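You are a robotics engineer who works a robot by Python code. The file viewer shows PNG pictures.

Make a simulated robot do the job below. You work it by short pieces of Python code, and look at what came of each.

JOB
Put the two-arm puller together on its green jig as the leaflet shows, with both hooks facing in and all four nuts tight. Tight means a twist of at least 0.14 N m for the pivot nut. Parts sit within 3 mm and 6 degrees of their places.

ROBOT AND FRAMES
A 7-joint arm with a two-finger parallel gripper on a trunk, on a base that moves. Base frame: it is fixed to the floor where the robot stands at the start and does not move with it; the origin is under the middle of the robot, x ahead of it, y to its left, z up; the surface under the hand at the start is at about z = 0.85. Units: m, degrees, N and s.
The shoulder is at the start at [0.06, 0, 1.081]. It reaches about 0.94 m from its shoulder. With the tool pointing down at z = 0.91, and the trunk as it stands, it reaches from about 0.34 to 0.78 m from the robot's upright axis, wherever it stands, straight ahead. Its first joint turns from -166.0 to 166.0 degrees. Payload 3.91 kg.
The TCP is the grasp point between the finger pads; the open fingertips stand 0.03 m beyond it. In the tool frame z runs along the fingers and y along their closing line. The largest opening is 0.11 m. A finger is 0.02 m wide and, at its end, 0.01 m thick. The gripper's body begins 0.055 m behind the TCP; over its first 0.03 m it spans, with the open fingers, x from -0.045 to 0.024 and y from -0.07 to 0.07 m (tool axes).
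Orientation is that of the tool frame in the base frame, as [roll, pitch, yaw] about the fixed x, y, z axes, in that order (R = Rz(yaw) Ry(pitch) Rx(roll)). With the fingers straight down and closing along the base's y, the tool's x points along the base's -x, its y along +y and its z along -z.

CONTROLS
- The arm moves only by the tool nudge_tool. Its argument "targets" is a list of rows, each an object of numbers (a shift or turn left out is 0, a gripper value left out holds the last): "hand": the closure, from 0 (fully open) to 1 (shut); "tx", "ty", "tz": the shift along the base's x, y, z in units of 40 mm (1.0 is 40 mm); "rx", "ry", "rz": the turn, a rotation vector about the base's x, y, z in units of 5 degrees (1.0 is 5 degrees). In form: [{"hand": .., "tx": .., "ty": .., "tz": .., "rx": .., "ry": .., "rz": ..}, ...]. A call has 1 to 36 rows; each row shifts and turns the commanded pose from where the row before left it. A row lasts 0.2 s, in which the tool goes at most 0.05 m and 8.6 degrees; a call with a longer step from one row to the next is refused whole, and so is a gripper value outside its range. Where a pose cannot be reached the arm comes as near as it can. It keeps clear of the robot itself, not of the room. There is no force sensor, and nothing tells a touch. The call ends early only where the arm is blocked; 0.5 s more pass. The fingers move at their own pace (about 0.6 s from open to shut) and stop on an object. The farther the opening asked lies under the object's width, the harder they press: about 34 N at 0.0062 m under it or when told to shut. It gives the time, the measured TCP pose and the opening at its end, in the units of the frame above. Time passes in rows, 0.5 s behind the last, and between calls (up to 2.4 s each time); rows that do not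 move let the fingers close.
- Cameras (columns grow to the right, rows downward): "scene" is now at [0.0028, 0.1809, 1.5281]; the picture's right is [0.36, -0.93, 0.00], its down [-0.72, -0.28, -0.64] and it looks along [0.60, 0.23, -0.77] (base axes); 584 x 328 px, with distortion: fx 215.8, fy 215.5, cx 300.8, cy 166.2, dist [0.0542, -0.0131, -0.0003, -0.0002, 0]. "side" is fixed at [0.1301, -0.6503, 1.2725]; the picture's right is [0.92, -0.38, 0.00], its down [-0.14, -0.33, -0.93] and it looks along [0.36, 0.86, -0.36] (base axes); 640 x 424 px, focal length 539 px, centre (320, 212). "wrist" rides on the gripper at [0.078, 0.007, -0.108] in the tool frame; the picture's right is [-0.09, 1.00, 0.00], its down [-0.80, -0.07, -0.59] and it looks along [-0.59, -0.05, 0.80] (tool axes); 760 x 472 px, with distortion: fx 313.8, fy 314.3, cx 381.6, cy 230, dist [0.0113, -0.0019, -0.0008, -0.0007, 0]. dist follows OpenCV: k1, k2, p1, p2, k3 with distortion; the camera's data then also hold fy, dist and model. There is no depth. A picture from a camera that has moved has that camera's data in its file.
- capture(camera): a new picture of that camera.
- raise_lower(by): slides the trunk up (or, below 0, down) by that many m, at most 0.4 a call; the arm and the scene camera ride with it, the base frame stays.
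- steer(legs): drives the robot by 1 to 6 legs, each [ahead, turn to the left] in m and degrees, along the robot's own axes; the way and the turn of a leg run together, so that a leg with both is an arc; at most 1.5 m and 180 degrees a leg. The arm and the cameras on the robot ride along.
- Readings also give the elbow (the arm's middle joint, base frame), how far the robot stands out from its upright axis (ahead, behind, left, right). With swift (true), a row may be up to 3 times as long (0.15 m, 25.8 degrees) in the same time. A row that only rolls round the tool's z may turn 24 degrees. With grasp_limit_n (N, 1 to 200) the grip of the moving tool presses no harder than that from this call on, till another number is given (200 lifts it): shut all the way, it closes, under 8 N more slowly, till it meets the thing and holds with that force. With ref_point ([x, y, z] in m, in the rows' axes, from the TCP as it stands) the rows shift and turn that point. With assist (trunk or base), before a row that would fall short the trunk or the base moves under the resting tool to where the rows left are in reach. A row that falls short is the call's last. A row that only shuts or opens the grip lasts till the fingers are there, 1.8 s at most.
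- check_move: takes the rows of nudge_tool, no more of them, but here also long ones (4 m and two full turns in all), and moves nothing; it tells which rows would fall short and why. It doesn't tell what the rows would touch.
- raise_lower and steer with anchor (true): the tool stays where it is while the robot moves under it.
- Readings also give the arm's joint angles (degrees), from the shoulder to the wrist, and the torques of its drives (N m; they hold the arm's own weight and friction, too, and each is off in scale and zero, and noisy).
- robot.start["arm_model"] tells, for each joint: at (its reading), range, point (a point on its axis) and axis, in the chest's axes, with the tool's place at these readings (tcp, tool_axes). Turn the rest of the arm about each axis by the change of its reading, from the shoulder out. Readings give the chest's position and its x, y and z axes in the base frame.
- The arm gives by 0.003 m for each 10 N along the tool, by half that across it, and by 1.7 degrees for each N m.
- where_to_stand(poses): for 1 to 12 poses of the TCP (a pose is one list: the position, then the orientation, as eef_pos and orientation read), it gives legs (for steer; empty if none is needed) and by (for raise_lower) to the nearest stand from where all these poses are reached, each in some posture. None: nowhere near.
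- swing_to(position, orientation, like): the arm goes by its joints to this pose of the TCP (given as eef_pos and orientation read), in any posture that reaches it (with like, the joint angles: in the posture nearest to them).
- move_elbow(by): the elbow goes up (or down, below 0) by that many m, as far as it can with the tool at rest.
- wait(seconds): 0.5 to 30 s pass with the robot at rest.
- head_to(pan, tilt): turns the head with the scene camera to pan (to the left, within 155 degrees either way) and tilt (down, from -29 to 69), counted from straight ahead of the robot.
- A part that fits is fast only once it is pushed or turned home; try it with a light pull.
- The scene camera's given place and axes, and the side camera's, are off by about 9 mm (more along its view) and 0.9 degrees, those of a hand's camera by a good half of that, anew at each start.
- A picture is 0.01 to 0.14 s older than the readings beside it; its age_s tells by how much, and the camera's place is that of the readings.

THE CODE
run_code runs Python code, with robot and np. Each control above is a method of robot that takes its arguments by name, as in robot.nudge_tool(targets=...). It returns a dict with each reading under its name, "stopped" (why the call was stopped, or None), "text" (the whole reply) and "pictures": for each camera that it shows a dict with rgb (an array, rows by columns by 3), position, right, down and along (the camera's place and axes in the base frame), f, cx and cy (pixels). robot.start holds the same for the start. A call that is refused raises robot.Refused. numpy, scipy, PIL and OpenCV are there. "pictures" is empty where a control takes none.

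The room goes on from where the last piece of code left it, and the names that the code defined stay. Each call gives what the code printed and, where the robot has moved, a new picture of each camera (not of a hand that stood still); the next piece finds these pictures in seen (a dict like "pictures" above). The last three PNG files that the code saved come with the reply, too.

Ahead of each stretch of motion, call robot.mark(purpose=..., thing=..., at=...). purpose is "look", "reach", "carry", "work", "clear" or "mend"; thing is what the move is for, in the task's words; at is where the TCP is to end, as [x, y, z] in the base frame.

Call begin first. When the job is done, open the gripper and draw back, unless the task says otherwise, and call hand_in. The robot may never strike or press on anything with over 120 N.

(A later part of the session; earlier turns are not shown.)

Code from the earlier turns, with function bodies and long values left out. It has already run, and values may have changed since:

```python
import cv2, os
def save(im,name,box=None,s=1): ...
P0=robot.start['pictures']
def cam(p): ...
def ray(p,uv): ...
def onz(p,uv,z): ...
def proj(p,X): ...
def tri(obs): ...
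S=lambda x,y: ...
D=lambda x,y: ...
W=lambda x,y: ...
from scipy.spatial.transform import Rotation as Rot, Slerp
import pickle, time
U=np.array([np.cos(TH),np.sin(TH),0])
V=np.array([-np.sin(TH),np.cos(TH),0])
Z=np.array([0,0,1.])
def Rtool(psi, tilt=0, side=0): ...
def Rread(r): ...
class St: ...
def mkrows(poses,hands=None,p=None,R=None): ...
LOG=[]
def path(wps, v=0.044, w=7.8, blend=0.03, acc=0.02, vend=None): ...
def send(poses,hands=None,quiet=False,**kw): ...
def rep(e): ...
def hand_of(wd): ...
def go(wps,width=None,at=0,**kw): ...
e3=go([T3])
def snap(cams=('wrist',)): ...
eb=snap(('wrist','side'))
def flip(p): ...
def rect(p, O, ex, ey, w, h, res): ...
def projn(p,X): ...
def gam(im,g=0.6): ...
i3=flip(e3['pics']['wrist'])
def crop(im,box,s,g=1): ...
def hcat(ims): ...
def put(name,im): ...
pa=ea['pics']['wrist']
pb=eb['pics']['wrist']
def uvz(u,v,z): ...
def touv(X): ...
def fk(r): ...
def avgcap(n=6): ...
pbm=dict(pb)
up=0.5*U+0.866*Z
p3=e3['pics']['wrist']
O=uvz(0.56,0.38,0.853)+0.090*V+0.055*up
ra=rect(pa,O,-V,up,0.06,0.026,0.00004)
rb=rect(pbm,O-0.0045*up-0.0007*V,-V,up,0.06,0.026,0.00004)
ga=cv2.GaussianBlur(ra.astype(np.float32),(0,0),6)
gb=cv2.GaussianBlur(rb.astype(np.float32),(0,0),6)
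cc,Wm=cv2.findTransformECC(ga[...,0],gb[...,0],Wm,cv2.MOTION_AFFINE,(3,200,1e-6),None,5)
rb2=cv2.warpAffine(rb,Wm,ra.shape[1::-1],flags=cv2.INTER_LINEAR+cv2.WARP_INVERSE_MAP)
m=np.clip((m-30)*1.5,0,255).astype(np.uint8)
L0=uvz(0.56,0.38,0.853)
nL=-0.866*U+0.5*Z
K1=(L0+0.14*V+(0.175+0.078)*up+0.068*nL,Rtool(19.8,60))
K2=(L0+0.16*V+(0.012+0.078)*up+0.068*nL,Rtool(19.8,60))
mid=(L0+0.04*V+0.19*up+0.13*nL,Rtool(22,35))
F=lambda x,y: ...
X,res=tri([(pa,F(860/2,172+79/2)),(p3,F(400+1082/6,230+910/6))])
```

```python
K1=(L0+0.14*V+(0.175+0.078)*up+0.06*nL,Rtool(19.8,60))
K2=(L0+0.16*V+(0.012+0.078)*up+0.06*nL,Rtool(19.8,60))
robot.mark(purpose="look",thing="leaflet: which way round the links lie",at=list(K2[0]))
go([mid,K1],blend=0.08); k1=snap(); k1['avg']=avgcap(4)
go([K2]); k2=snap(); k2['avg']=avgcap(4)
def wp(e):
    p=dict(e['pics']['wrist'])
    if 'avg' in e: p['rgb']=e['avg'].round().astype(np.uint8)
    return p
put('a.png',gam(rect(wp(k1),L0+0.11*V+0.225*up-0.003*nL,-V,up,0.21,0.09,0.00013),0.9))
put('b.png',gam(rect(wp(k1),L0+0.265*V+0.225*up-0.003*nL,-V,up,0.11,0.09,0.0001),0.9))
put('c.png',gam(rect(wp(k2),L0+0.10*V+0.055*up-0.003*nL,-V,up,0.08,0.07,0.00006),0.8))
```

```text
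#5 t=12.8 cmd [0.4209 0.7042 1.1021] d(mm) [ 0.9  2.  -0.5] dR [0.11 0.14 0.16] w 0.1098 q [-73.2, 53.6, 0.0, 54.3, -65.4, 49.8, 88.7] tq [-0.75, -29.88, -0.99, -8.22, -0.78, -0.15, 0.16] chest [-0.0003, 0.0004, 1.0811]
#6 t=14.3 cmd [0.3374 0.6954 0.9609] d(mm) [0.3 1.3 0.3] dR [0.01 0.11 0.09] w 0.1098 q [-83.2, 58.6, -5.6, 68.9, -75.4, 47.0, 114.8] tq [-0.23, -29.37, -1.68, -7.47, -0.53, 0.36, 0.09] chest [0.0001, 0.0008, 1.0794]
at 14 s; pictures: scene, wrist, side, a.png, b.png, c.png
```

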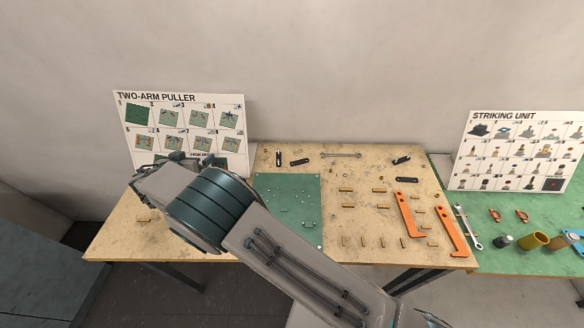

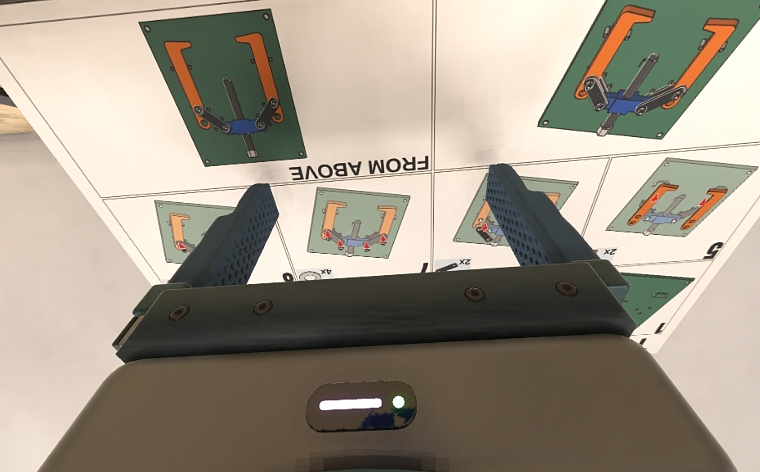

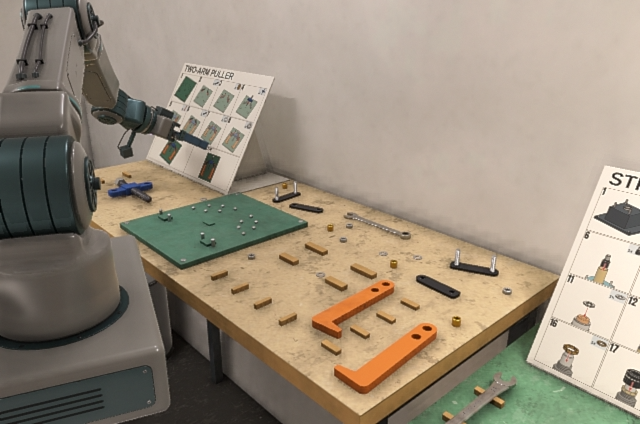

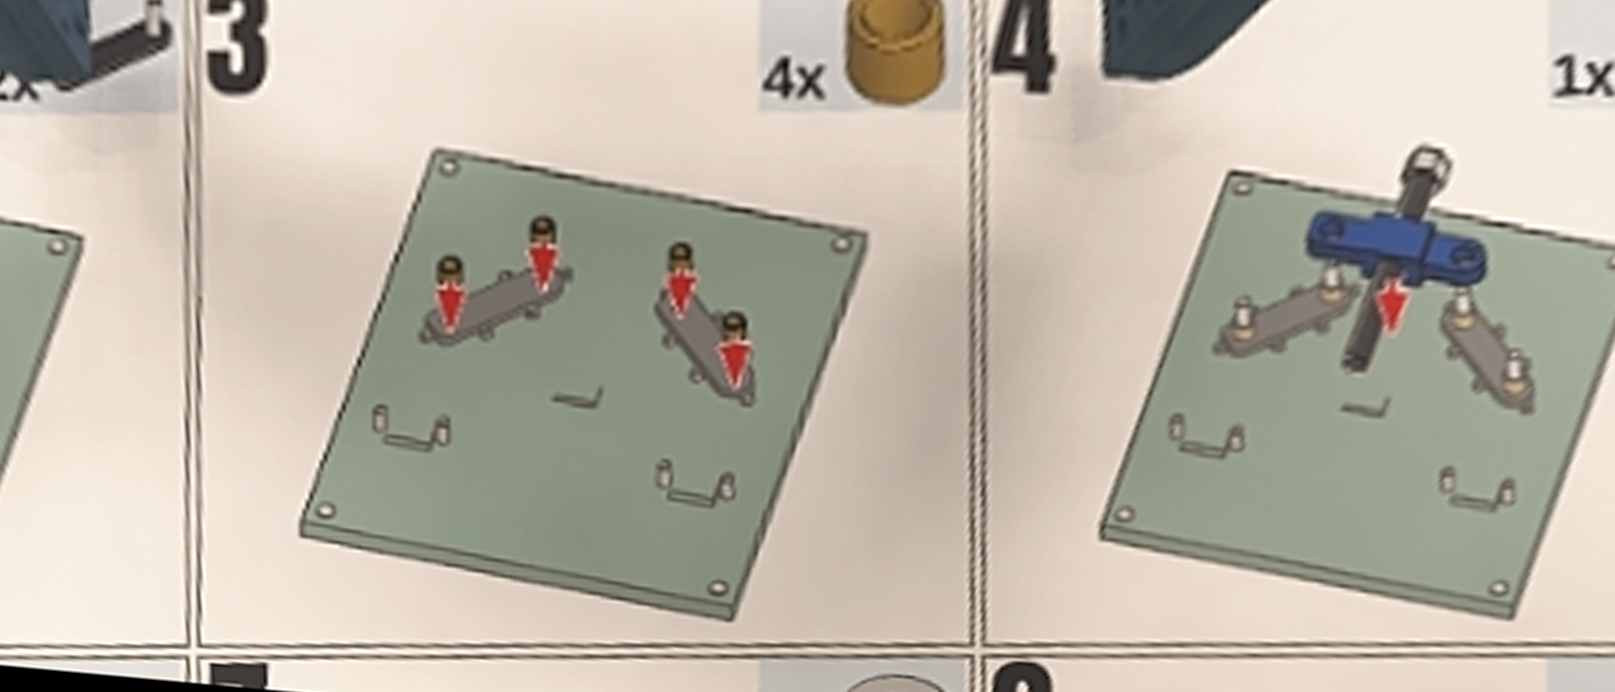

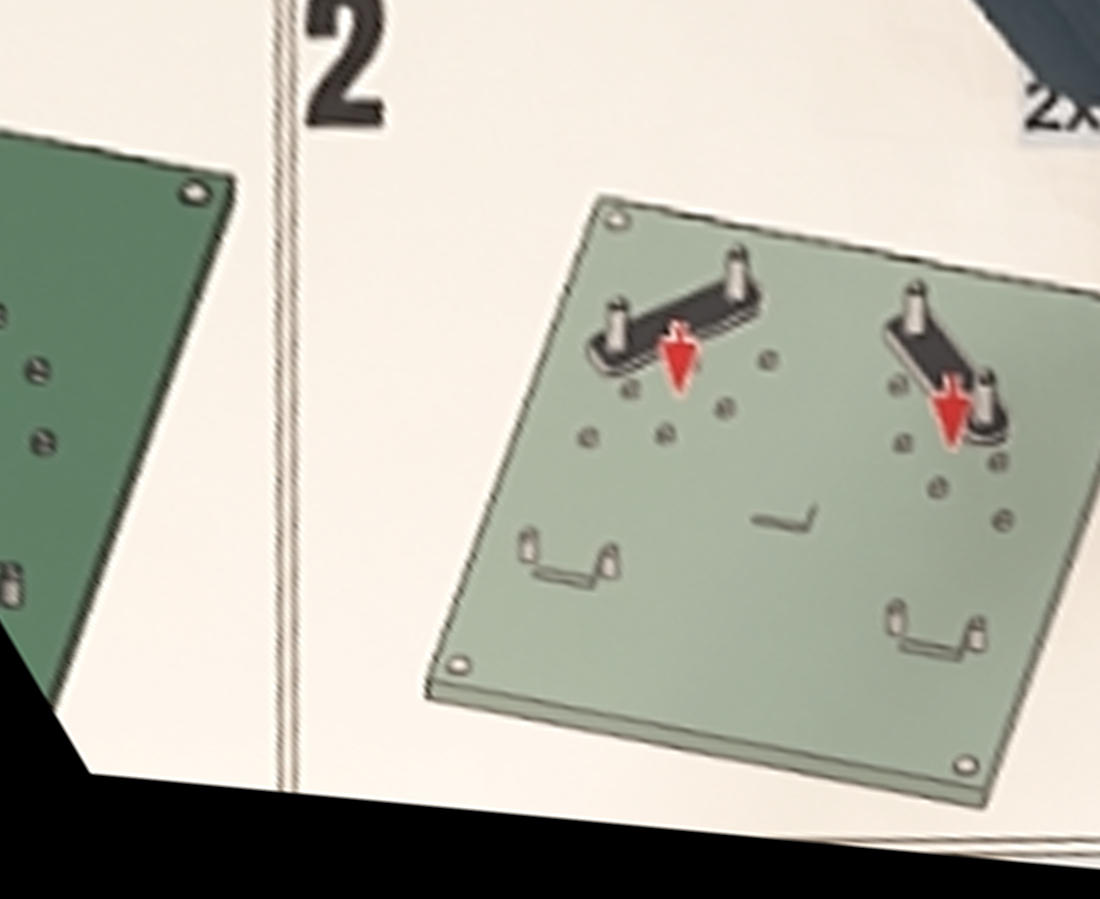

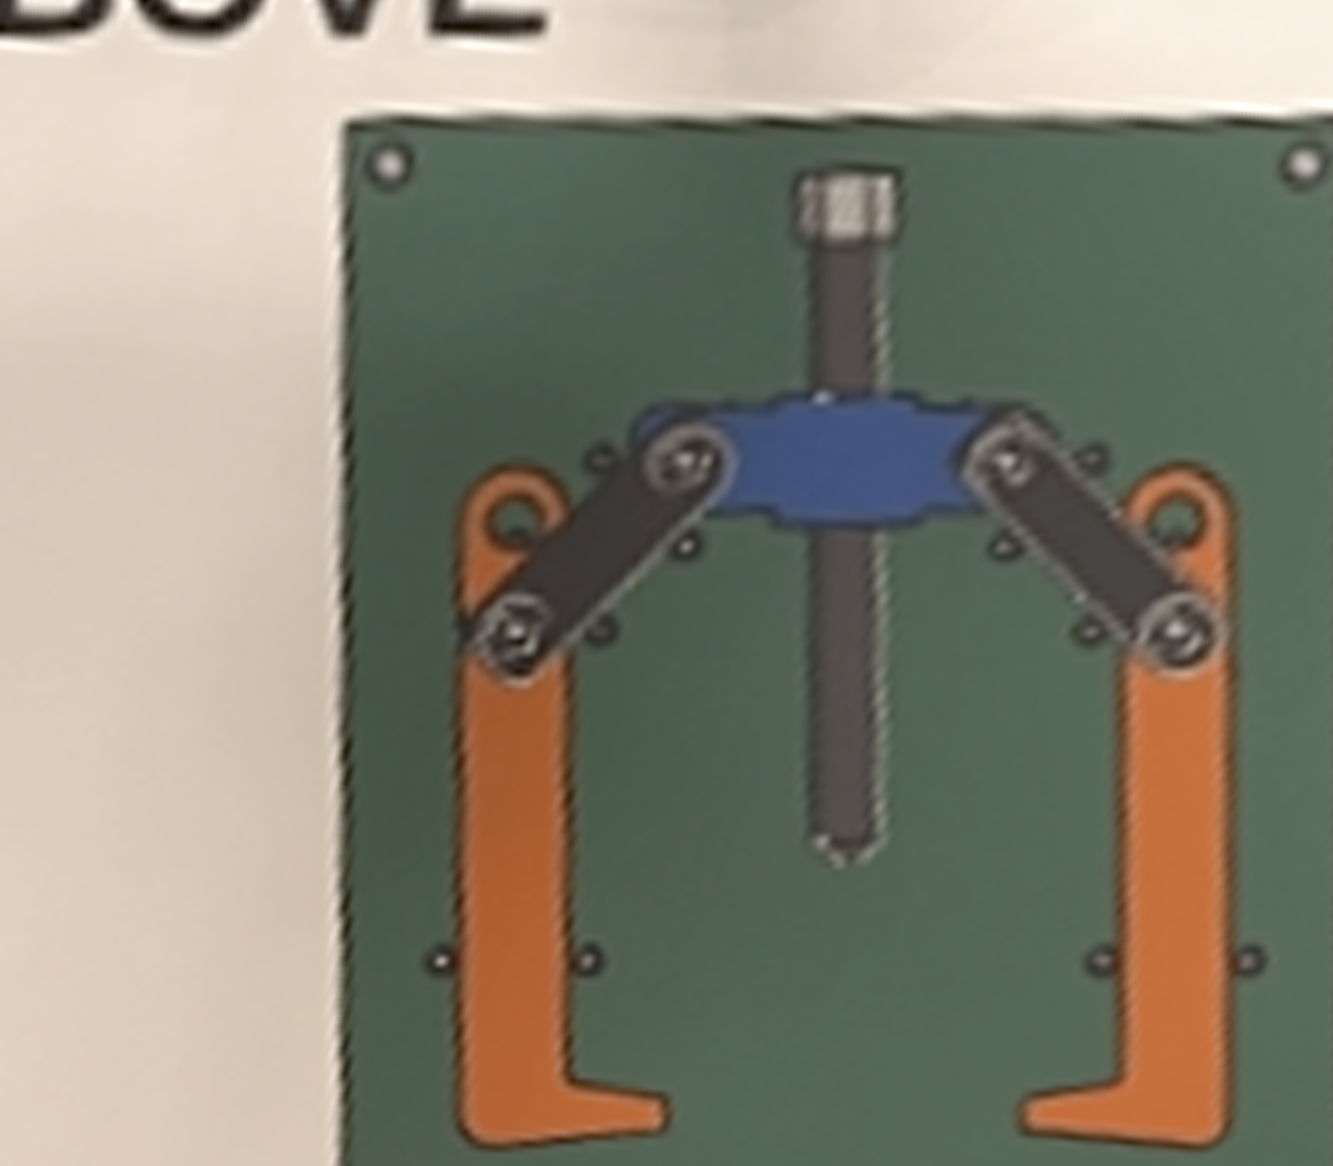

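```python
linkc=uvz(0.657,0.2645,0.854)  # rough
Xa=onz(pa,proj(pa,uvz(0.665+(437-303)*0.00016,0.26+(750-718)*0.00016,0.854)),0.854); Xb=uvz(0.665+(437-672)*0.00016,0.26+(750-745)*0.00016,0.854)
print(touv(Xa),touv(Xb),np.linalg.norm(Xa-Xb),np.degrees(np.arctan2(*(Xa-Xb)[1::-1])))
c=(Xa+Xb)/2
robot.mark(purpose="reach",thing="link with studs (near the leaflet)",at=[c[0],c[1],0.881])
w1=(uvz(0.525,0.37,0.985),Rtool(22,25))
H=(np.array([c[0],c[1],0.96])-0.012*U,Rtool(24,0))
print(robot.check_move(targets=mkrows([w1,H]))['text'])
go([w1,H],width=0.045,at=1.0,blend=0.08); e=snap(); e['avg']=avgcap(3)
put('a.png',crop(flip(wp(e)),(130,172,630,472),3))
```

```text
[0.6864 0.2651 0.854 ] [0.6274 0.2608 0.854 ] 0.05919783779858842 23.98491612545949
every row is in reach
#7 t=16.7 cmd [0.5177 0.4659 0.96  ] d(mm) [ 0.1  2.4 -0.1] dR [ 0.27  0.12 -0.1 ] w 0.0455 q [-30.6, 55.2, 29.9, 64.1, -26.2, 66.9, 35.7] tq [-1.22, -28.47, 3.47, -6.57, 0.05, -0.11, 0.17] chest [-0.0002, 0.0009, 1.0817]
at 17 s; pictures: scene, wrist, side, a.png
```

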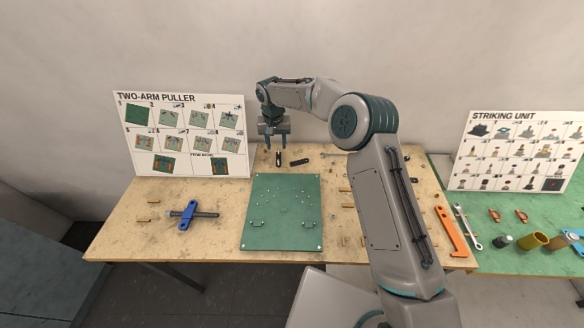

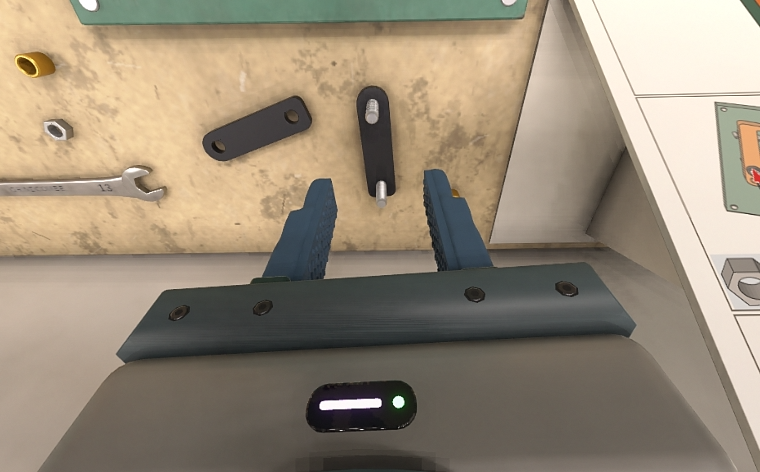

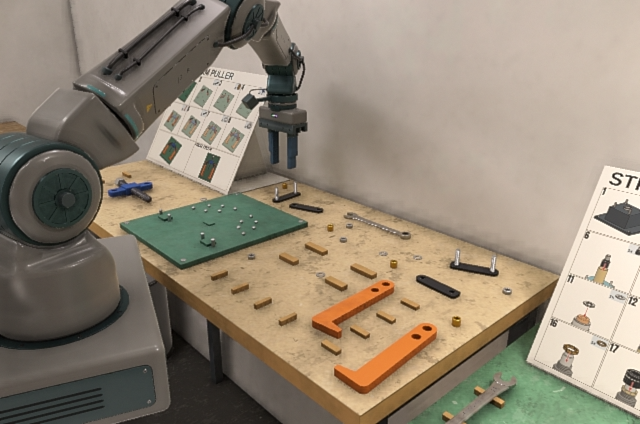

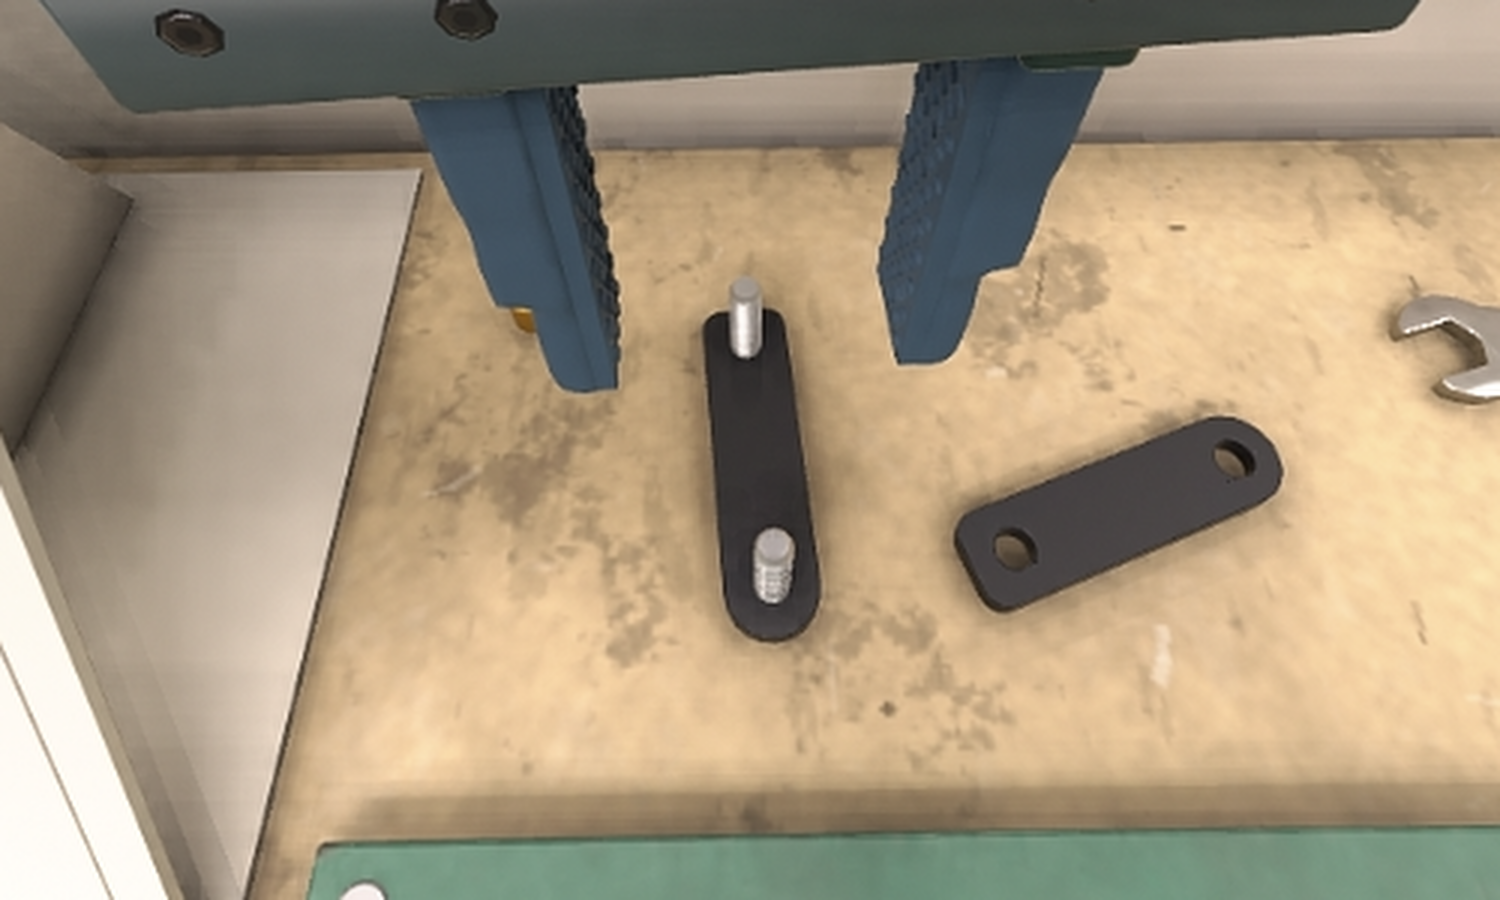

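```python
e7=e
def zoom(im,box,s,g=1,pts=None,step=5,grid=True):
    if isinstance(im,dict): im=im['rgb']
    x0,y0,x1,y1=[int(round(t)) for t in box]
    o=crop(im,(x0,y0,x1,y1),s,g).copy()
    if grid:
        for x in range((x0//step+1)*step,x1,step):
            X=int((x-x0+.5)*s); cv2.line(o,(X,0),(X,8),(255,0,0),1)
            if x%(2*step)==0: cv2.putText(o,str(x),(X-14,22),0,0.45,(255,0,0),1)
        for y in range((y0//step+1)*step,y1,step):
            Y=int((y-y0+.5)*s); cv2.line(o,(0,Y),(8,Y),(255,0,0),1)
            if y%(2*step)==0: cv2.putText(o,str(y),(10,Y+4),0,0.45,(255,0,0),1)
    if pts is not None:
        for q in np.array(pts).reshape(-1,2):
            cv2.circle(o,(int(((q[0]-x0+.5)*s-.5)*16),int(((q[1]-y0+.5)*s-.5)*16)),24,(255,0,0),-1,cv2.LINE_AA,4)
    return o
a=hcat([zoom(wp(k2),(230,175,290,235),12,0.6),zoom(wp(k2),(475,155,535,215),12,0.6)])
b=hcat([zoom(wp(e7),(290,170,350,230),12,0.6),zoom(wp(e7),(410,160,470,220),12,0.6)])
put('a.png',np.vstack([a,b]))
```

```text
at 17 s; pictures: a.png
```

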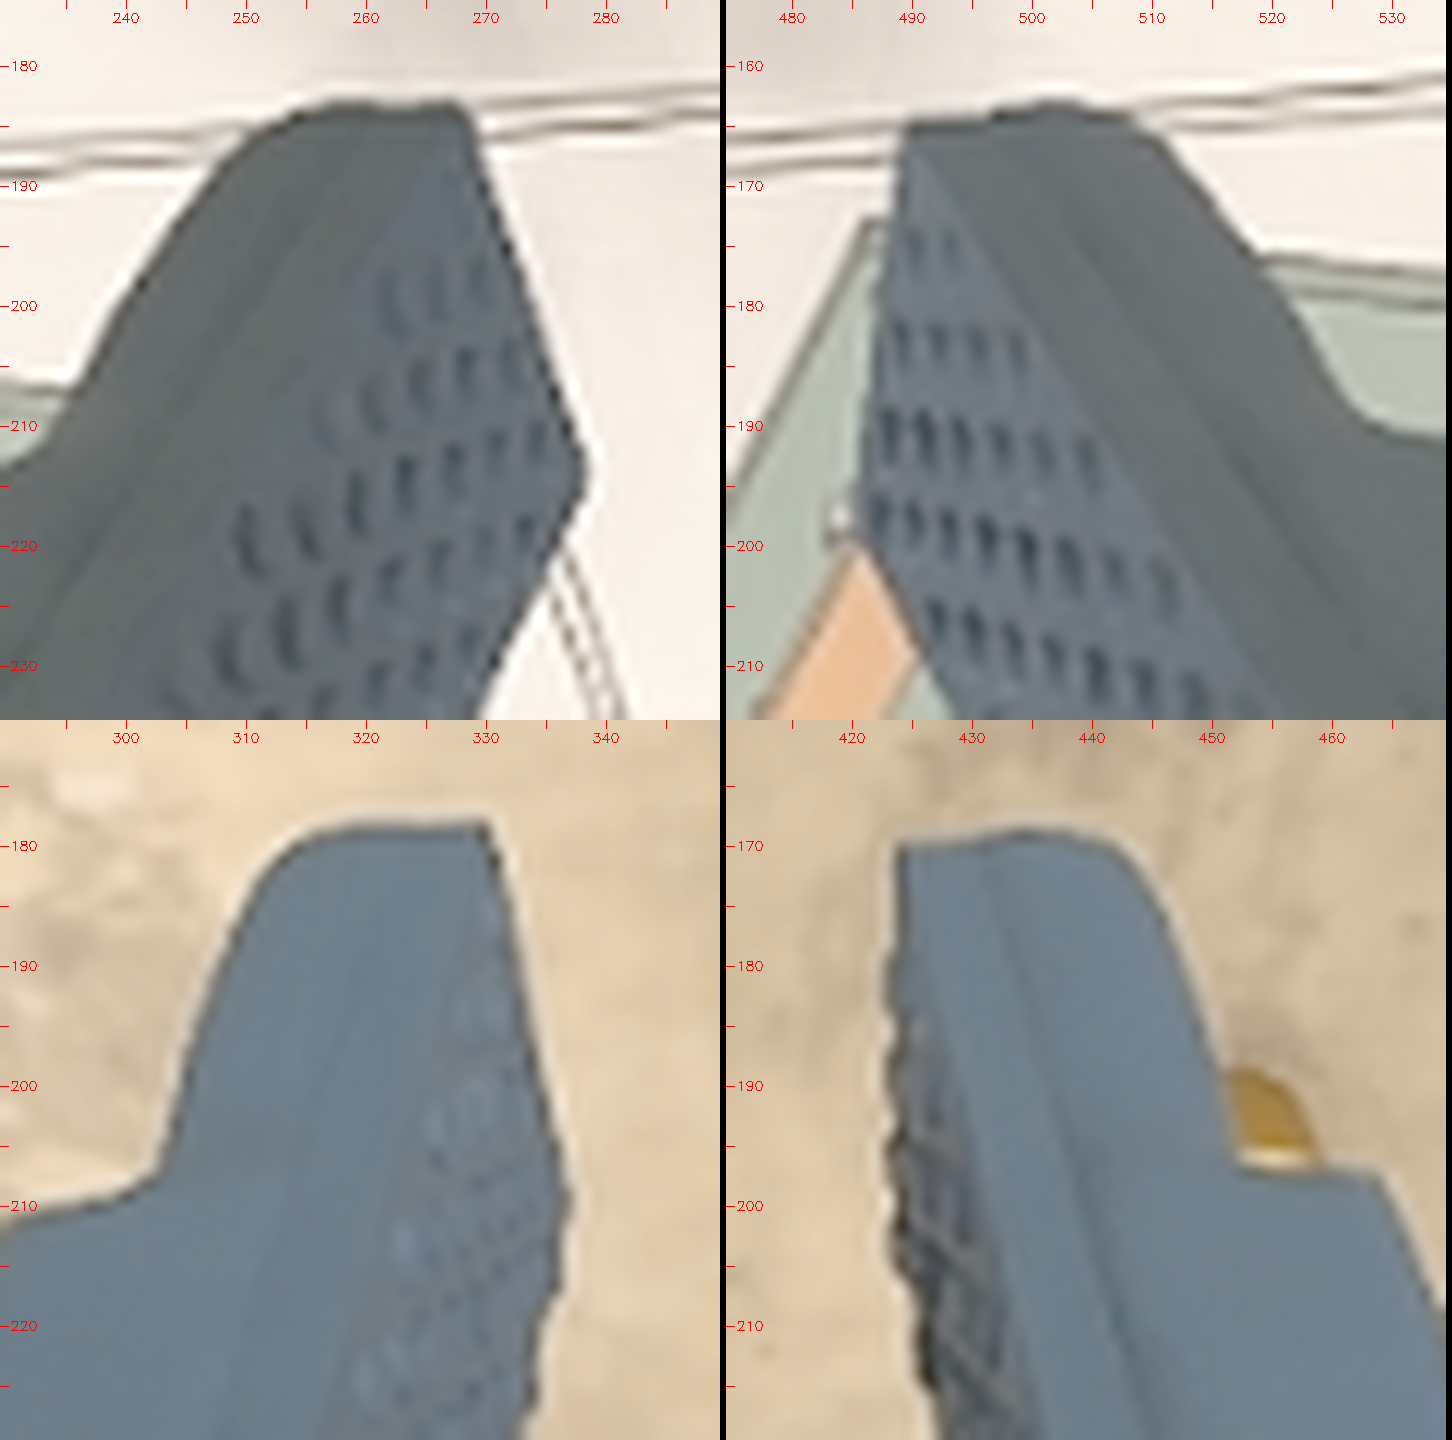

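```python
from scipy.optimize import least_squares
from scipy.sparse import lil_matrix
KW=np.array([[313.8,0,381.6],[0,314.3,230.0],[0,0,1]]); DW=np.array([0.0113,-0.0019,-0.0008,-0.0007,0])
# nominal mount: mean over readings
ts=[];rs=[]
E0=dict(r=robot.start,p=np.array([0.4443,-0.1719,1.1827]),R=Rtool(0),pics=dict(wrist=P0['wrist']))
for e in [E0]+LOG:
    if 'wrist' in e['pics']:
        c,R,K,d=cam(e['pics']['wrist']); Rt=Rread(e['r']).as_matrix(); pt=np.array(e['r']['eef_pos'])
        ts.append(Rt.T@(c-pt)); rs.append(Rot.from_matrix(Rt.T@R))
print(np.array(ts)*1000)
HEn=(np.array([0.078,0.007,-0.108]),Rot.concatenate(rs).mean()); print(np.mean(ts,0),HEn[1].as_matrix().T)
HE=[HEn[0].copy(),HEn[1]]
def pc(Xc):
    x=Xc[...,0]/Xc[...,2];y=Xc[...,1]/Xc[...,2];r2=x*x+y*y;d=DW;k=1+d[0]*r2+d[1]*r2*r2
    return np.stack([313.8*(x*k+2*d[2]*x*y+d[3]*(r2+2*x*x))+381.6,314.3*(y*k+d[2]*(r2+2*y*y)+2*d[3]*x*y)+230.0],-1)
FING=[((0.01,-0.0549,0.03),(268.3,182.7)),((-0.01,-0.0549,0.03),(279.0,213.8)),((0.01,0.0549,0.03),(489.0,164.6)),((-0.01,0.0549,0.03),(485.2,197.5)),
      ((0.01,-0.0227,0.03),(330.2,177.6)),((-0.01,-0.0227,0.03),(337.3,209.3)),((0.01,0.0227,0.03),(423.6,169.7)),((-0.01,0.0227,0.03),(422.5,202.5))]
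FX=np.array([f[0] for f in FING]);FU=np.array([f[1] for f in FING])
print(pc((FX-HE[0])@HE[1].as_matrix())-FU)
def f(x): return np.r_[(pc((FX-HEn[0]-x[:3])@(HEn[1]*Rot.from_rotvec(x[3:])).as_matrix())-FU).ravel()/0.4,x[:3]/0.004,x[3:]/np.radians(0.4)]
s=least_squares(f,np.zeros(6)); print(s.x[:3]*1000,np.degrees(s.x[3:]),(s.fun[:16]*0.4).reshape(-1,2))
HE=[HEn[0]+s.x[:3],HEn[1]*Rot.from_rotvec(s.x[3:])]
```

```text
[[  76.2       7.6261 -107.1273]
 [  77.4176    7.9928 -107.4991]
 [  75.4926    5.4693 -106.421 ]
 [  75.6574    6.3275 -107.7027]
 [  77.2504    6.1495 -108.3085]
 [  77.929     7.1901 -107.3042]
 [  76.5209    4.6129 -107.6773]]
[ 0.0766  0.0065 -0.1074] [[-0.0881  0.9961 -0.0005]
 [-0.801  -0.0711 -0.5945]
 [-0.5922 -0.052   0.8041]]
[[-0.2424 -0.0045]
 [ 0.5561  2.6324]
 [ 5.9149 -0.2105]
 [ 4.7418  3.1622]
 [ 2.7416 -0.0459]
 [ 2.532   2.6604]
 [ 3.006   0.2988]
 [ 4.212   2.9493]]
[ 3.7687  1.7046 -2.2175] [-1.0674  0.0208  0.1766] [[-0.5918 -0.8094]
 [ 0.2471  0.7623]
 [ 0.1332 -1.1159]
 [-0.6125  1.1533]
 [ 0.8521 -0.8838]
 [ 0.7891  0.7496]
 [-1.1209 -0.5811]
 [ 0.39    0.9809]]
at 17 s; pictures: none, as the robot has not moved
```

```python
class View:
    def __init__(s,e,name=None):
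        s.e=e; s.name=name
        s.rgb=e['avg'].astype(np.float32) if 'avg' in e else e['pics']['wrist']['rgb'].astype(np.float32)
        s.u8=s.rgb.round().astype(np.uint8)
        s.g=np.log(s.rgb[...,1]*0.5+s.rgb[...,2]*0.3+s.rgb[...,0]*0.2+8)
        r=e['r']; s.w=r['width']
        pf,Rf=fk(r); c,R,K,d=cam(e['pics']['wrist'])
        Rc=Rot.from_matrix(R)*HEn[1].inv(); pcam=c-Rc.apply([0.0766,0.0065,-0.1074])
        s.reads=dict(eef=(np.array(r['eef_pos']),Rread(r)),fk=(pf,Rf),cam=(pcam,Rc),cmd=(e['p'],e['R']))
        s.p0=0.3*np.array(r['eef_pos'])+0.4*pf+0.3*pcam; s.R0=Rot.concatenate([Rread(r),Rf,Rc]).mean()
        s.p=s.p0.copy(); s.R=s.R0
        s.obs={}
    def cam(s): return s.p+s.R.apply(HE[0]),(s.R*HE[1]).as_matrix()
    def proj(s,X):
        c,R=s.cam(); return pc((np.asarray(X,float)-c)@R)
    def ray(s,uv):
        c,R=s.cam(); n=cv2.undistortPoints(np.array(uv,float).reshape(-1,1,2),KW,DW).reshape(-1,2)
        v=np.c_[n,np.ones(len(n))]@R.T; return c,v/np.linalg.norm(v,axis=1)[:,None]
    def onz(s,uv,z):
        c,v=s.ray(uv); return (c+v*((z-c[2])/v[:,2])[:,None]).squeeze()
    def grip_mask(s):
        m=np.zeros((472,760),np.uint8)
        cv2.fillPoly(m,[np.array([(0,472),(100,350),(125,290),(160,278),(600,252),(640,280),(650,340),(740,472)],np.int32)],1)
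        for sg in (-1,1):
            for (z0,z1,t,hw) in ((0.0,0.031,0.011,0.011),(-0.06,0.012,0.02,0.014)):
                Xs=np.array([(x,sg*(s.w/2+y),z) for x in(-hw,hw) for y in(-0.001,t) for z in(z0,z1)])
                uv=pc((Xs-HE[0])@HE[1].as_matrix()); cv2.fillConvexPoly(m,cv2.convexHull(uv.astype(np.int32)),1)
        return cv2.dilate(m,np.ones((7,7),np.uint8))>0
    def masks(s):
        if hasattr(s,'_m'): return s._m
        b=cv2.GaussianBlur(s.rgb,(0,0),1.0); R,G,B=b[...,0],b[...,1],b[...,2]
        gm=s.grip_mask()
        tab=(R>G*0.98)&(G>B*1.06)&(B>0.56*R)&(R>95)&~gm
        jig=(G>R*1.12)&(G>B*1.02)&(G>50)&~gm
        s._m=dict(t=tab,j=jig,l=~gm); return s._m
PL=dict(t=[np.array([0,0,0.851]),U,V],j=[np.array([0,0,0.863]),U,V],l=[L0-0.003*nL,up/np.linalg.norm(up),V])
def inside(pl,a,b):
    if pl=='t':
        ok=(a>0.275)&(a<0.75)&(b>-0.33)&(b<0.80)
        ok&=~((a>0.29)&(a<0.60)&(b>0.095)&(b<0.358)); ok&=~((a>0.545)&(b>0.345)); return ok
    if pl=='j': return (a>0.305)&(a<0.562)&(b>0.115)&(b<0.338)
    return (a>0.012)&(a<0.29)&(b>0.005)&(b<0.41)
def P3(pl,ab): O,a,b=PL[pl]; ab=np.asarray(ab); return O+ab[...,:1]*a+ab[...,1:2]*b
def patch(v,pl,ab,n,res):
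    k=(np.arange(-n,n+1))*res
    g=np.stack(np.meshgrid(k+ab[0],k+ab[1],indexing='ij'),-1)
    X=P3(pl,g); c,R=v.cam(); Xc=(X-c)@R
    if Xc[...,2].min()<0.03 or np.abs(Xc[...,:2]/Xc[...,2:]).max()>1.5: return None,None
    uv=pc(Xc).astype(np.float32)
    im=cv2.remap(v.g,uv[...,0],uv[...,1],cv2.INTER_CUBIC,borderMode=cv2.BORDER_REPLICATE)
    if not hasattr(v,'_mu'): v._mu={k_:m_.astype(np.uint8) for k_,m_ in v.masks().items()}
    m=cv2.remap(v._mu[pl],uv[...,0],uv[...,1],cv2.INTER_NEAREST,borderValue=0)
    return im,m
def bp(im,s1,s2=5): return cv2.GaussianBlur(im,(0,0),s1)-cv2.GaussianBlur(im,(0,0),s2)
def resol(v,pl,ab):
    q=v.proj(P3(pl,np.array([ab,ab+np.array([.001,0]),ab+np.array([0,.001])]))); sv=np.linalg.svd(q[1:]-q[0])[1]
    return 0.001/sv[1]
LM=[]  # landmarks: dict(pl,ab,ref view, ref pixel)
def add_landmarks(v,pl,spacing=0.011,q=0.02,maxres=0.0016):
    res=0.0005
    lo,hi={'t':((0.27,-0.34),(0.76,0.81)),'j':((0.3,0.11),(0.57,0.345)),'l':((0,0),(0.3,0.42))}[pl]
    A,B=np.meshgrid(np.arange(lo[0],hi[0],res),np.arange(lo[1],hi[1],res),indexing='ij')
    X=P3(pl,np.stack([A,B],-1)); c,R=v.cam(); Xc=(X-c)@R
    ok=(Xc[...,2]>0.03); Xc[~ok]=(0,5,1); ok&=np.abs(Xc[...,:2]/Xc[...,2:]).max(-1)<1.5; Xc[~ok]=(0,1.5,1)
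    uv=pc(Xc).astype(np.float32)
    im=cv2.remap(v.g,uv[...,0],uv[...,1],cv2.INTER_CUBIC); m=cv2.remap(v.masks()[pl].astype(np.uint8),uv[...,0],uv[...,1],cv2.INTER_NEAREST)*ok*inside(pl,A,B)
    m=cv2.erode(m.astype(np.uint8),np.ones((35,35),np.uint8))
    for L in LM:
        if L['pl']==pl and L['res']<1.35*resol(v,pl,L['ab']): cv2.circle(m,(int((L['ab'][1]-lo[1])/res),int((L['ab'][0]-lo[0])/res)),int(spacing/res),0,-1)
    if m.sum()==0: return 0
    f=cv2.goodFeaturesToTrack(bp(im,1.5,6),400,q,spacing/res,mask=m,blockSize=15)
    n=0
    if f is None: return 0
    for x,y in f.reshape(-1,2):
        ab=np.array([lo[0]+y*res,lo[1]+x*res]); rs_=resol(v,pl,ab)
        if rs_>maxres: continue
        LM.append(dict(pl=pl,ab=ab,ref=v,uv=v.proj(P3(pl,ab)),res=rs_)); v.obs[len(LM)-1]=(LM[-1]['uv'],0.15); n+=1
    return n
def refab(L):
    c,d=L['ref'].ray(L['uv']); O,a,b=PL[L['pl']]; n=np.cross(a,b); X=c+d[0]*((O-c)@n)/(d[0]@n); return np.array([(X-O)@a,(X-O)@b])
def match(v,search=10,thr=0.72,pls='tjl',ids=None):
    cnt=0
    for i,L in enumerate(LM):
        if L['ref'] is v or L['pl'] not in pls or (ids is not None and i not in ids): continue
        v.obs.pop(i,None)
        c,R=v.cam(); Xc=(P3(L['pl'],L['ab'])-c)@R
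        if Xc[2]<0.05 or abs(Xc[0]/Xc[2])>1.2 or abs(Xc[1]/Xc[2])>0.74: continue
        ab=refab(L); rv=resol(v,L['pl'],ab)
        if rv>0.002: continue
        res=max(0.0004,0.6*max(rv,L['res'])); n=int(round(0.008/res)) if res<0.0007 else 11
        I,m=patch(v,L['pl'],ab,n+search+4,res)
        if I is None or m[search+4:-search-4,search+4:-search-4].mean()<0.985: continue
        T,mt=patch(L['ref'],L['pl'],ab,n+search+4,res)
        if T is None: continue
        def bpm(im,m,s1):
            m=m.astype(np.float32); lo=cv2.GaussianBlur(im*m,(0,0),5)/(cv2.GaussianBlur(m,(0,0),5)+1e-4)
            return cv2.GaussianBlur((im-lo)*m,(0,0),s1)
        rm=max(rv,L['res'])
        Ib=bpm(I,m,np.sqrt(0.7**2+0.5*(rm**2-rv**2)/res**2))[4:-4,4:-4]; Tb=bpm(T,mt,np.sqrt(0.7**2+0.5*(rm**2-L['res']**2)/res**2))[search+4:-search-4,search+4:-search-4]
        C=cv2.matchTemplate(Ib,Tb,cv2.TM_CCOEFF_NORMED); y,x=np.unravel_index(C.argmax(),C.shape)
        if C[y,x]<thr or min(x,y)==0 or max(x,y)==2*search: continue
        N=C[y-1:y+2,x-1:x+2].astype(float); g=np.array([N[2,1]-N[0,1],N[1,2]-N[1,0]])/2
        Hs=np.array([[N[2,1]-2*N[1,1]+N[0,1],(N[2,2]-N[2,0]-N[0,2]+N[0,0])/4],[0,N[1,2]-2*N[1,1]+N[1,0]]]);Hs[1,0]=Hs[0,1]
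        ev=np.linalg.eigvalsh(-Hs)
        if ev[0]<0.02: continue
        d=-np.linalg.solve(Hs,g)
        if np.abs(d).max()>1: continue
        abm=ab+(np.array([y,x])-search+d)*res
        sig=np.clip(np.sqrt((1-C[y,x])/ev[0])*0.2*res/rv,0.15,1.0)
        v.obs[i]=(v.proj(P3(L['pl'],abm)),sig); cnt+=1
    return cnt
VW=[View(E0,'s')]+[View(e,i) for i,e in enumerate(LOG) if 'wrist' in e['pics']]
eb['avg']=pbm['rgb'].astype(np.float32); VW[3]=View(eb,4)
VD={v.name:v for v in VW}; print(list(VD))
t0=time.time()
for n_,pl in ((7,'t'),(4,'t'),(3,'t'),('s','t'),(5,'l'),(6,'l'),(3,'l'),(2,'l'),(4,'j'),(3,'j')):
    print(n_,pl,add_landmarks(VD[n_],pl,spacing=0.011 if pl!='l' else 0.018))
for v in VW: print(v.name,match(v,search=16),end='; ')
print(time.time()-t0)
```

```text
['s', 2, 3, 4, 5, 6, 7]
7 t 51
4 t 54
3 t 86
s t 0
5 l 27
6 l 37
3 l 16
2 l 19
4 j 8
3 j 3
s 31; 2 57; 3 42; 4 35; 5 3; 6 4; 7 7; 6.269909381866455
at 17 s; pictures: none, as the robot has not moved
```

```python
import scipy.sparse as sps
from scipy.sparse.linalg import spsolve
FG=dict(hw=0.0092,zt=0.03)
EXTRA=[]   # extra residual hooks
def skew(v):
    S_=np.zeros(v.shape[:-1]+(3,3)); S_[...,0,1]=-v[...,2];S_[...,0,2]=v[...,1];S_[...,1,0]=v[...,2];S_[...,1,2]=-v[...,0];S_[...,2,0]=-v[...,1];S_[...,2,1]=v[...,0]; return S_
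def dpc(Xc):
    J=np.zeros((len(Xc),2,3)); b=pc(Xc)
    for k in range(3):
        d=np.zeros(3);d[k]=1e-6; J[:,:,k]=(pc(Xc+d)-b)/1e-6
    return b,J
def ba(views,iters=6,sp=0.0006,sr=0.08,verbose=True,cov=False):
    # globals: HE(6), table z(1), jig z(1), leaflet (3), finger hw (1), tilt of bench (2)
    cnt={}
    for v in views:
        for i in v.obs: cnt[i]=cnt.get(i,0)+1
    ids=[i for i in cnt if cnt[i]>1]; li={i:k for k,i in enumerate(ids)}
    NG=14; nv=len(views); N=NG+6*nv+2*len(ids)
    for it in range(iters):
        rows=[];cols=[];vals=[];rs=[];nr=0; stats=[]
        def add(r,blocks):
            nonlocal nr
            r=np.atleast_1d(r); m=len(r)
            for c0,J in blocks:
                J=np.asarray(J).reshape(m,-1); k=J.shape[1]
                c0=np.broadcast_to(np.asarray(c0).reshape(-1,1),(m,1))
                rows.append(np.repeat(np.arange(m)+nr,k)); cols.append((c0+np.arange(k)).ravel()); vals.append(J.ravel())
            rs.append(r); nr+=m
        Rh=HE[1].as_matrix()
        for k,v in enumerate(views):
            o=NG+6*k
            add((v.p-v.p0)/sp,[(o,np.eye(3)/sp)]); add((v.R*v.R0.inv()).as_rotvec()/np.radians(sr),[(o+3,np.eye(3)/np.radians(sr))])
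            I=[i for i in v.obs if i in li]
            if not I: continue
            X=np.array([P3(LM[i]['pl'],LM[i]['ab']) for i in I]); uv=np.array([v.obs[i][0] for i in I]); sg=np.array([v.obs[i][1] for i in I])
            Rt=v.R.as_matrix(); Xt=(X-v.p)@Rt; Xc=(Xt-HE[0])@Rh
            b,J=dpc(Xc); r=b-uv; en=np.linalg.norm(r,axis=1)/sg
            w=1/sg/np.sqrt(1+(en/(2.0 if it>1 else 8))**2); J=J*w[:,None,None]
            stats.append((v.name,len(I),round(float(np.median(np.linalg.norm(r,axis=1))),2)))
            JX=J@(Rt@Rh).T
            G=np.zeros((len(I),3,NG)); E=np.zeros((len(I),3,2))
            for a,i in enumerate(I):
                pl=LM[i]['pl']; O,ea_,eb_=PL[pl]; E[a,:,0]=ea_;E[a,:,1]=eb_; ab=LM[i]['ab']; n=np.cross(ea_,eb_)
                if pl=='t': G[a,:,6]=Z
                if pl=='j': G[a,:,7]=Z
                if pl in 'tj': G[a,:,12]=Z*ab[0]; G[a,:,13]=Z*ab[1]
                if pl=='l': G[a,:,8]=n;G[a,:,9]=n*ab[0];G[a,:,10]=n*ab[1]
            JG=JX@G; JG[:,:,0:3]=-J@Rh.T; JG[:,:,3:6]=J@skew(Xc)
            add((r*w[:,None]).ravel(),[(0,JG),(o,-JX),(o+3,JX@skew(X-v.p)),(np.repeat([NG+6*nv+2*li[i] for i in I],2),JX@E)])
        Xf=FX.copy(); Xf[:,0]=np.sign(Xf[:,0])*FG['hw']; Xc=(Xf-HE[0])@Rh; b,J=dpc(Xc); J=J/0.4
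        JG=np.zeros((len(Xf),2,NG)); JG[:,:,0:3]=-J@Rh.T; JG[:,:,3:6]=J@skew(Xc); JG[:,:,11]=(J@Rh.T)[:,:,0]*np.sign(Xf[:,:1])
        fr=b-FU; add(fr.ravel()/0.4,[(0,JG)])
        add((HE[0]-HEn[0])/0.005,[(0,np.eye(3)/0.005)]); add((HEn[1].inv()*HE[1]).as_rotvec()/0.01,[(3,np.eye(3)/0.01)])
        add(np.array([PL['j'][0][2]-PL['t'][0][2]-0.012])/0.003,[(6,[[-1/0.003,1/0.003]])])
        add(np.array([PL['t'][1][2],PL['t'][2][2]])/0.0003,[(12,np.eye(2)/0.0003)])
        Jm=sps.csr_matrix((np.concatenate(vals),(np.concatenate(rows),np.concatenate(cols))),shape=(nr,N)); rr=np.concatenate(rs)
        A=(Jm.T@Jm+sps.eye(N)*1.0).tocsc(); dx=-spsolve(A,Jm.T@rr)
        HE[0]=HE[0]+dx[:3]; HE[1]=HE[1]*Rot.from_rotvec(dx[3:6]); FG['hw']+=dx[11]
        for pl,k in (('t',6),('j',7)):
            PL[pl]=[PL[pl][0]+dx[k]*Z,PL[pl][1]+dx[12]*Z,PL[pl][2]+dx[13]*Z]
        O,a_,b_=PL['l'];n=np.cross(a_,b_); a_=a_+dx[9]*n;b_=b_+dx[10]*n; a_/=np.linalg.norm(a_); b_=b_-a_*(a_@b_); b_/=np.linalg.norm(b_); PL['l']=[O+dx[8]*n,a_,b_]
        for k,v in enumerate(views):
            o=NG+6*k; v.p=v.p+dx[o:o+3]; v.R=Rot.from_rotvec(dx[o+3:o+6])*v.R
        for i in ids: LM[i]['ab']=LM[i]['ab']+dx[NG+6*nv+2*li[i]:][:2]
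    for i,L in enumerate(LM):
        L['n']=cnt.get(i,0)
        if i not in li: L['ab']=refab(L)
    if verbose:
        print(stats); print('HE',HE[0]*1000,(HEn[1].inv()*HE[1]).as_rotvec(degrees=True),'hw',round(FG['hw'],5),'zt %.5f zj %.5f'%(PL['t'][0][2],PL['j'][0][2]),'tilt',PL['t'][1][2].round(5),PL['t'][2][2].round(5))
        print('finger rms',np.sqrt((fr**2).mean()).round(2))
        if cov:
            Ci=spsolve(A,sps.eye(N).tocsc()[:,:NG].toarray())[:NG]; print('sd',np.sqrt(np.diag(Ci))*1000)
def poserr(views):
    for v in views:
        print(v.name,*['%s %s %s'%(k,((p_-v.p)*1000).round(1),(R_*v.R.inv()).as_rotvec(degrees=True).round(2)) for k,(p_,R_) in v.reads.items()])
ba(VW,cov=True)
for v in VW: match(v,search=6)
ba(VW,cov=True); poserr(VW)
```

```text
[('s', 31, 0.04), (2, 61, 0.05), (3, 82, 0.04), (4, 70, 0.04), (5, 26, 0.03), (6, 40, 0.04), (7, 28, 0.05)]
HE [  78.7647    8.6346 -112.2149] [ 0.1747 -0.0541  0.2069] hw 0.00939 zt 0.84810 zj 0.86005 tilt -0.0 0.00017
finger rms 0.51
sd [0.2126 0.1649 0.2399 1.1371 0.8809 0.733  0.4482 0.4892 0.5265 1.4753 1.2561 0.0826 0.2966 0.2878]
[('s', 31, 0.03), (2, 60, 0.04), (3, 83, 0.04), (4, 78, 0.03), (5, 25, 0.02), (6, 40, 0.03), (7, 31, 0.04)]
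HE [  78.847     8.6853 -112.1966] [ 0.1448 -0.0657  0.1874] hw 0.00939 zt 0.84819 zj 0.86006 tilt -1e-05 0.00018
finger rms 0.51
sd [0.2066 0.1611 0.238  1.0809 0.8615 0.697  0.4385 0.4813 0.4878 1.2188 1.079  0.0826 0.2963 0.2862]
s eef [ 0.1 -0.8 -0.2] [-0.19  0.04 -0.01] fk [-0.4 -1.5 -0.3] [-0.07 -0.05 -0.09] cam [ 0.4  0.7 -0.5] [ 0.    0.05 -0.02] cmd [-0.  -1.  -0.5] [ 0.01  0.04 -0.01]
2 eef [ 1.5 -0.4  0.5] [0.04 0.03 0.07] fk [0.1 0.3 0.2] [ 0.04 -0.02  0.07] cam [0.1 0.3 0.1] [ 0.04 -0.02  0.06] cmd [ 0.  -0.9  0.2] [ 0.07 -0.33  0.25]
3 eef [-1.6 -0.1  0.4] [ 0.01 -0.06  0.01] fk [0.5 0.2 0.2] [ 0.06 -0.06 -0.05] cam [ 0.  -0.  -0.3] [-0.07 -0.02  0.03] cmd [-0.2 -0.8 -0.2] [-0.05  0.01  0.21]
4 eef [-1.3 -0.1 -1.3] [-0.1  -0.1   0.05] fk [-1.  -0.  -0.9] [ 0.06 -0.09  0.13] cam [-0.6  0.1 -1.1] [-0.14  0.    0.04] cmd [-1.5 -2.3 -1.6] [ 0.21 -0.06  0.25]
5 eef [1.7 0.8 0.9] [0.07 0.03 0.15] fk [ 1.1 -0.5  1.2] [-0.   -0.03 -0.02] cam [ 0.8 -0.   1. ] [-0.02 -0.07  0.07] cmd [ 0.8 -1.2  1.4] [-0.04 -0.11 -0.01]
6 eef [0.9 0.1 1.5] [-0.04  0.11  0.01] fk [0.4 0.3 1.2] [0.06 0.03 0.09] cam [0.1 0.6 0.7] [ 0.09 -0.02  0.05] cmd [ 0.7 -1.2  1.2] [-0.05  0.   -0.08]
7 eef [-1.3  1.2 -1.5] [ 0.04  0.03 -0.04] fk [-1.1  0.1 -0.6] [-0.09  0.04  0.02] cam [-0.5 -0.7 -1.3] [-0.08  0.07 -0.1 ] cmd [-1.3 -1.2 -1.4] [-0.24 -0.09  0.06]
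at 17 s; pictures: none, as the robot has not moved
```

```python
# refine by alternating: fingertip length and pad offset as free values
def fingfit():
    def f(x):
        Xf=FX.copy(); Xf[:,0]=np.sign(Xf[:,0])*x[0]+x[3]; Xf[:,2]=x[1]; Xf[:,1]+=np.sign(Xf[:,1])*x[2]+x[4]
        return (pc((Xf-HE[0])@HE[1].as_matrix())-FU).ravel()
    s=least_squares(f,[0.0094,0.03,0,0,0]); return s.x*1000,s.fun.reshape(-1,2).round(2)
print(fingfit())
for zt in (0.0285,0.027,0.0255,0.0275):
    FX[:,2]=zt; ba(VW,iters=4,verbose=False)
    print(zt,HE[0]*1000,'zt',PL['t'][0][2].round(5),'rms',np.sqrt(np.mean([(v.p-v.p0)**2 for v in VW]))*1000)
for v in VW: match(v,search=4)
ba(VW); poserr(VW); print(fingfit())
def vrect(v,O,w,h,res,ex=None,ey=None):
    ex=-V if ex is None else ex; ey=U if ey is None else ey
    nx,ny=int(round(w/res)),int(round(h/res))
    xs=(np.arange(nx)-nx/2+.5)*res; ys=-(np.arange(ny)-ny/2+.5)*res
    X=np.array(O)[None,None]+xs[None,:,None]*ex+ys[:,None,None]*ey
    uv=v.proj(X).astype(np.float32)
    return cv2.remap(v.u8,uv[...,0],uv[...,1],cv2.INTER_CUBIC)
put('a.png',hcat([zoom(VD[7].u8,(345,78,410,215),8,0.6),zoom(VD[3].u8,(130,78,205,185),10,0.6)]))
put('b.png',zoom(VD[4].u8,(365,50,480,165),11,0.9))
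```

```text
(array([ 9.456 , 31.0459,  0.5302, -0.5889, -0.0738]), array([[-0.19,  0.13],
       [-0.24,  0.04],
       [-0.12, -0.38],
       [-0.33,  0.07],
       [ 0.47,  0.05],
       [-0.05, -0.03],
       [-0.54,  0.17],
       [ 1.02, -0.04]]))
0.0285 [  78.7695    8.5811 -113.4705] zt 0.8493 rms 0.48370808118466246
0.027 [  78.6919    8.477  -114.7459] zt 0.85041 rms 0.38236870964182024
0.0255 [  78.6146    8.3728 -116.0227] zt 0.85151 rms 0.41812463979765313
0.0275 [  78.7177    8.5117 -114.3206] zt 0.85004 rms 0.4031967966268559
[('s', 31, 0.03), (2, 60, 0.04), (3, 83, 0.04), (4, 78, 0.03), (5, 25, 0.02), (6, 40, 0.03), (7, 31, 0.04)]
HE [  78.7161    8.5133 -114.3242] [ 0.1309 -0.0064  0.1452] hw 0.00937 zt 0.85004 zj 0.86189 tilt 0.0 0.00012
finger rms 0.46
s eef [-0.  -0.6 -0.1] [-0.16  0.04 -0.01] fk [-0.5 -1.4 -0.1] [-0.03 -0.05 -0.1 ] cam [ 0.4  0.8 -0.4] [ 0.04  0.05 -0.02] cmd [-0.1 -0.8 -0.4] [ 0.04  0.04 -0.01]
2 eef [ 1.4 -0.8  0.4] [0.03 0.02 0.05] fk [-0.  -0.   0.1] [ 0.03 -0.03  0.04] cam [ 0.  -0.1 -0. ] [ 0.03 -0.03  0.04] cmd [-0.1 -1.3  0.1] [ 0.06 -0.34  0.23]
3 eef [-1.4 -0.1  0.7] [ 0.02 -0.06 -0.  ] fk [0.8 0.2 0.5] [ 0.07 -0.06 -0.06] cam [ 0.3 -0.   0.1] [-0.06 -0.02  0.02] cmd [ 0.  -0.8  0.1] [-0.04  0.02  0.2 ]
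4 eef [-0.7  0.4 -0.9] [-0.07 -0.09  0.04] fk [-0.4  0.4 -0.5] [ 0.09 -0.08  0.11] cam [ 0.   0.5 -0.8] [-0.11  0.01  0.03] cmd [-0.9 -1.8 -1.2] [ 0.25 -0.06  0.24]
5 eef [1.1 0.5 0.3] [0.03 0.04 0.14] fk [ 0.4 -0.8  0.6] [-0.04 -0.02 -0.03] cam [ 0.2 -0.3  0.4] [-0.05 -0.07  0.05] cmd [ 0.1 -1.5  0.8] [-0.08 -0.1  -0.02]
6 eef [ 0.2 -0.1  1. ] [-0.06  0.11 -0.02] fk [-0.4  0.1  0.7] [0.04 0.03 0.07] cam [-0.6  0.4  0.2] [ 0.07 -0.02  0.03] cmd [-0.  -1.4  0.7] [-0.07 -0.   -0.1 ]
7 eef [-0.5  1.5 -1.2] [ 0.06  0.03 -0.06] fk [-0.4  0.3 -0.3] [-0.07  0.05 -0.  ] cam [ 0.3 -0.5 -1. ] [-0.06  0.07 -0.12] cmd [-0.6 -0.9 -1.1] [-0.22 -0.09  0.04]
(array([ 9.458 , 28.9039,  0.5295, -0.7718, -0.0864]), array([[-0.19,  0.03],
       [-0.28, -0.05],
       [-0.1 , -0.27],
       [-0.36,  0.16],
       [ 0.5 ,  0.  ],
       [-0.06, -0.07],
       [-0.5 ,  0.2 ],
       [ 1.02, -0.01]]))
at 17 s; pictures: a.png, b.png
```

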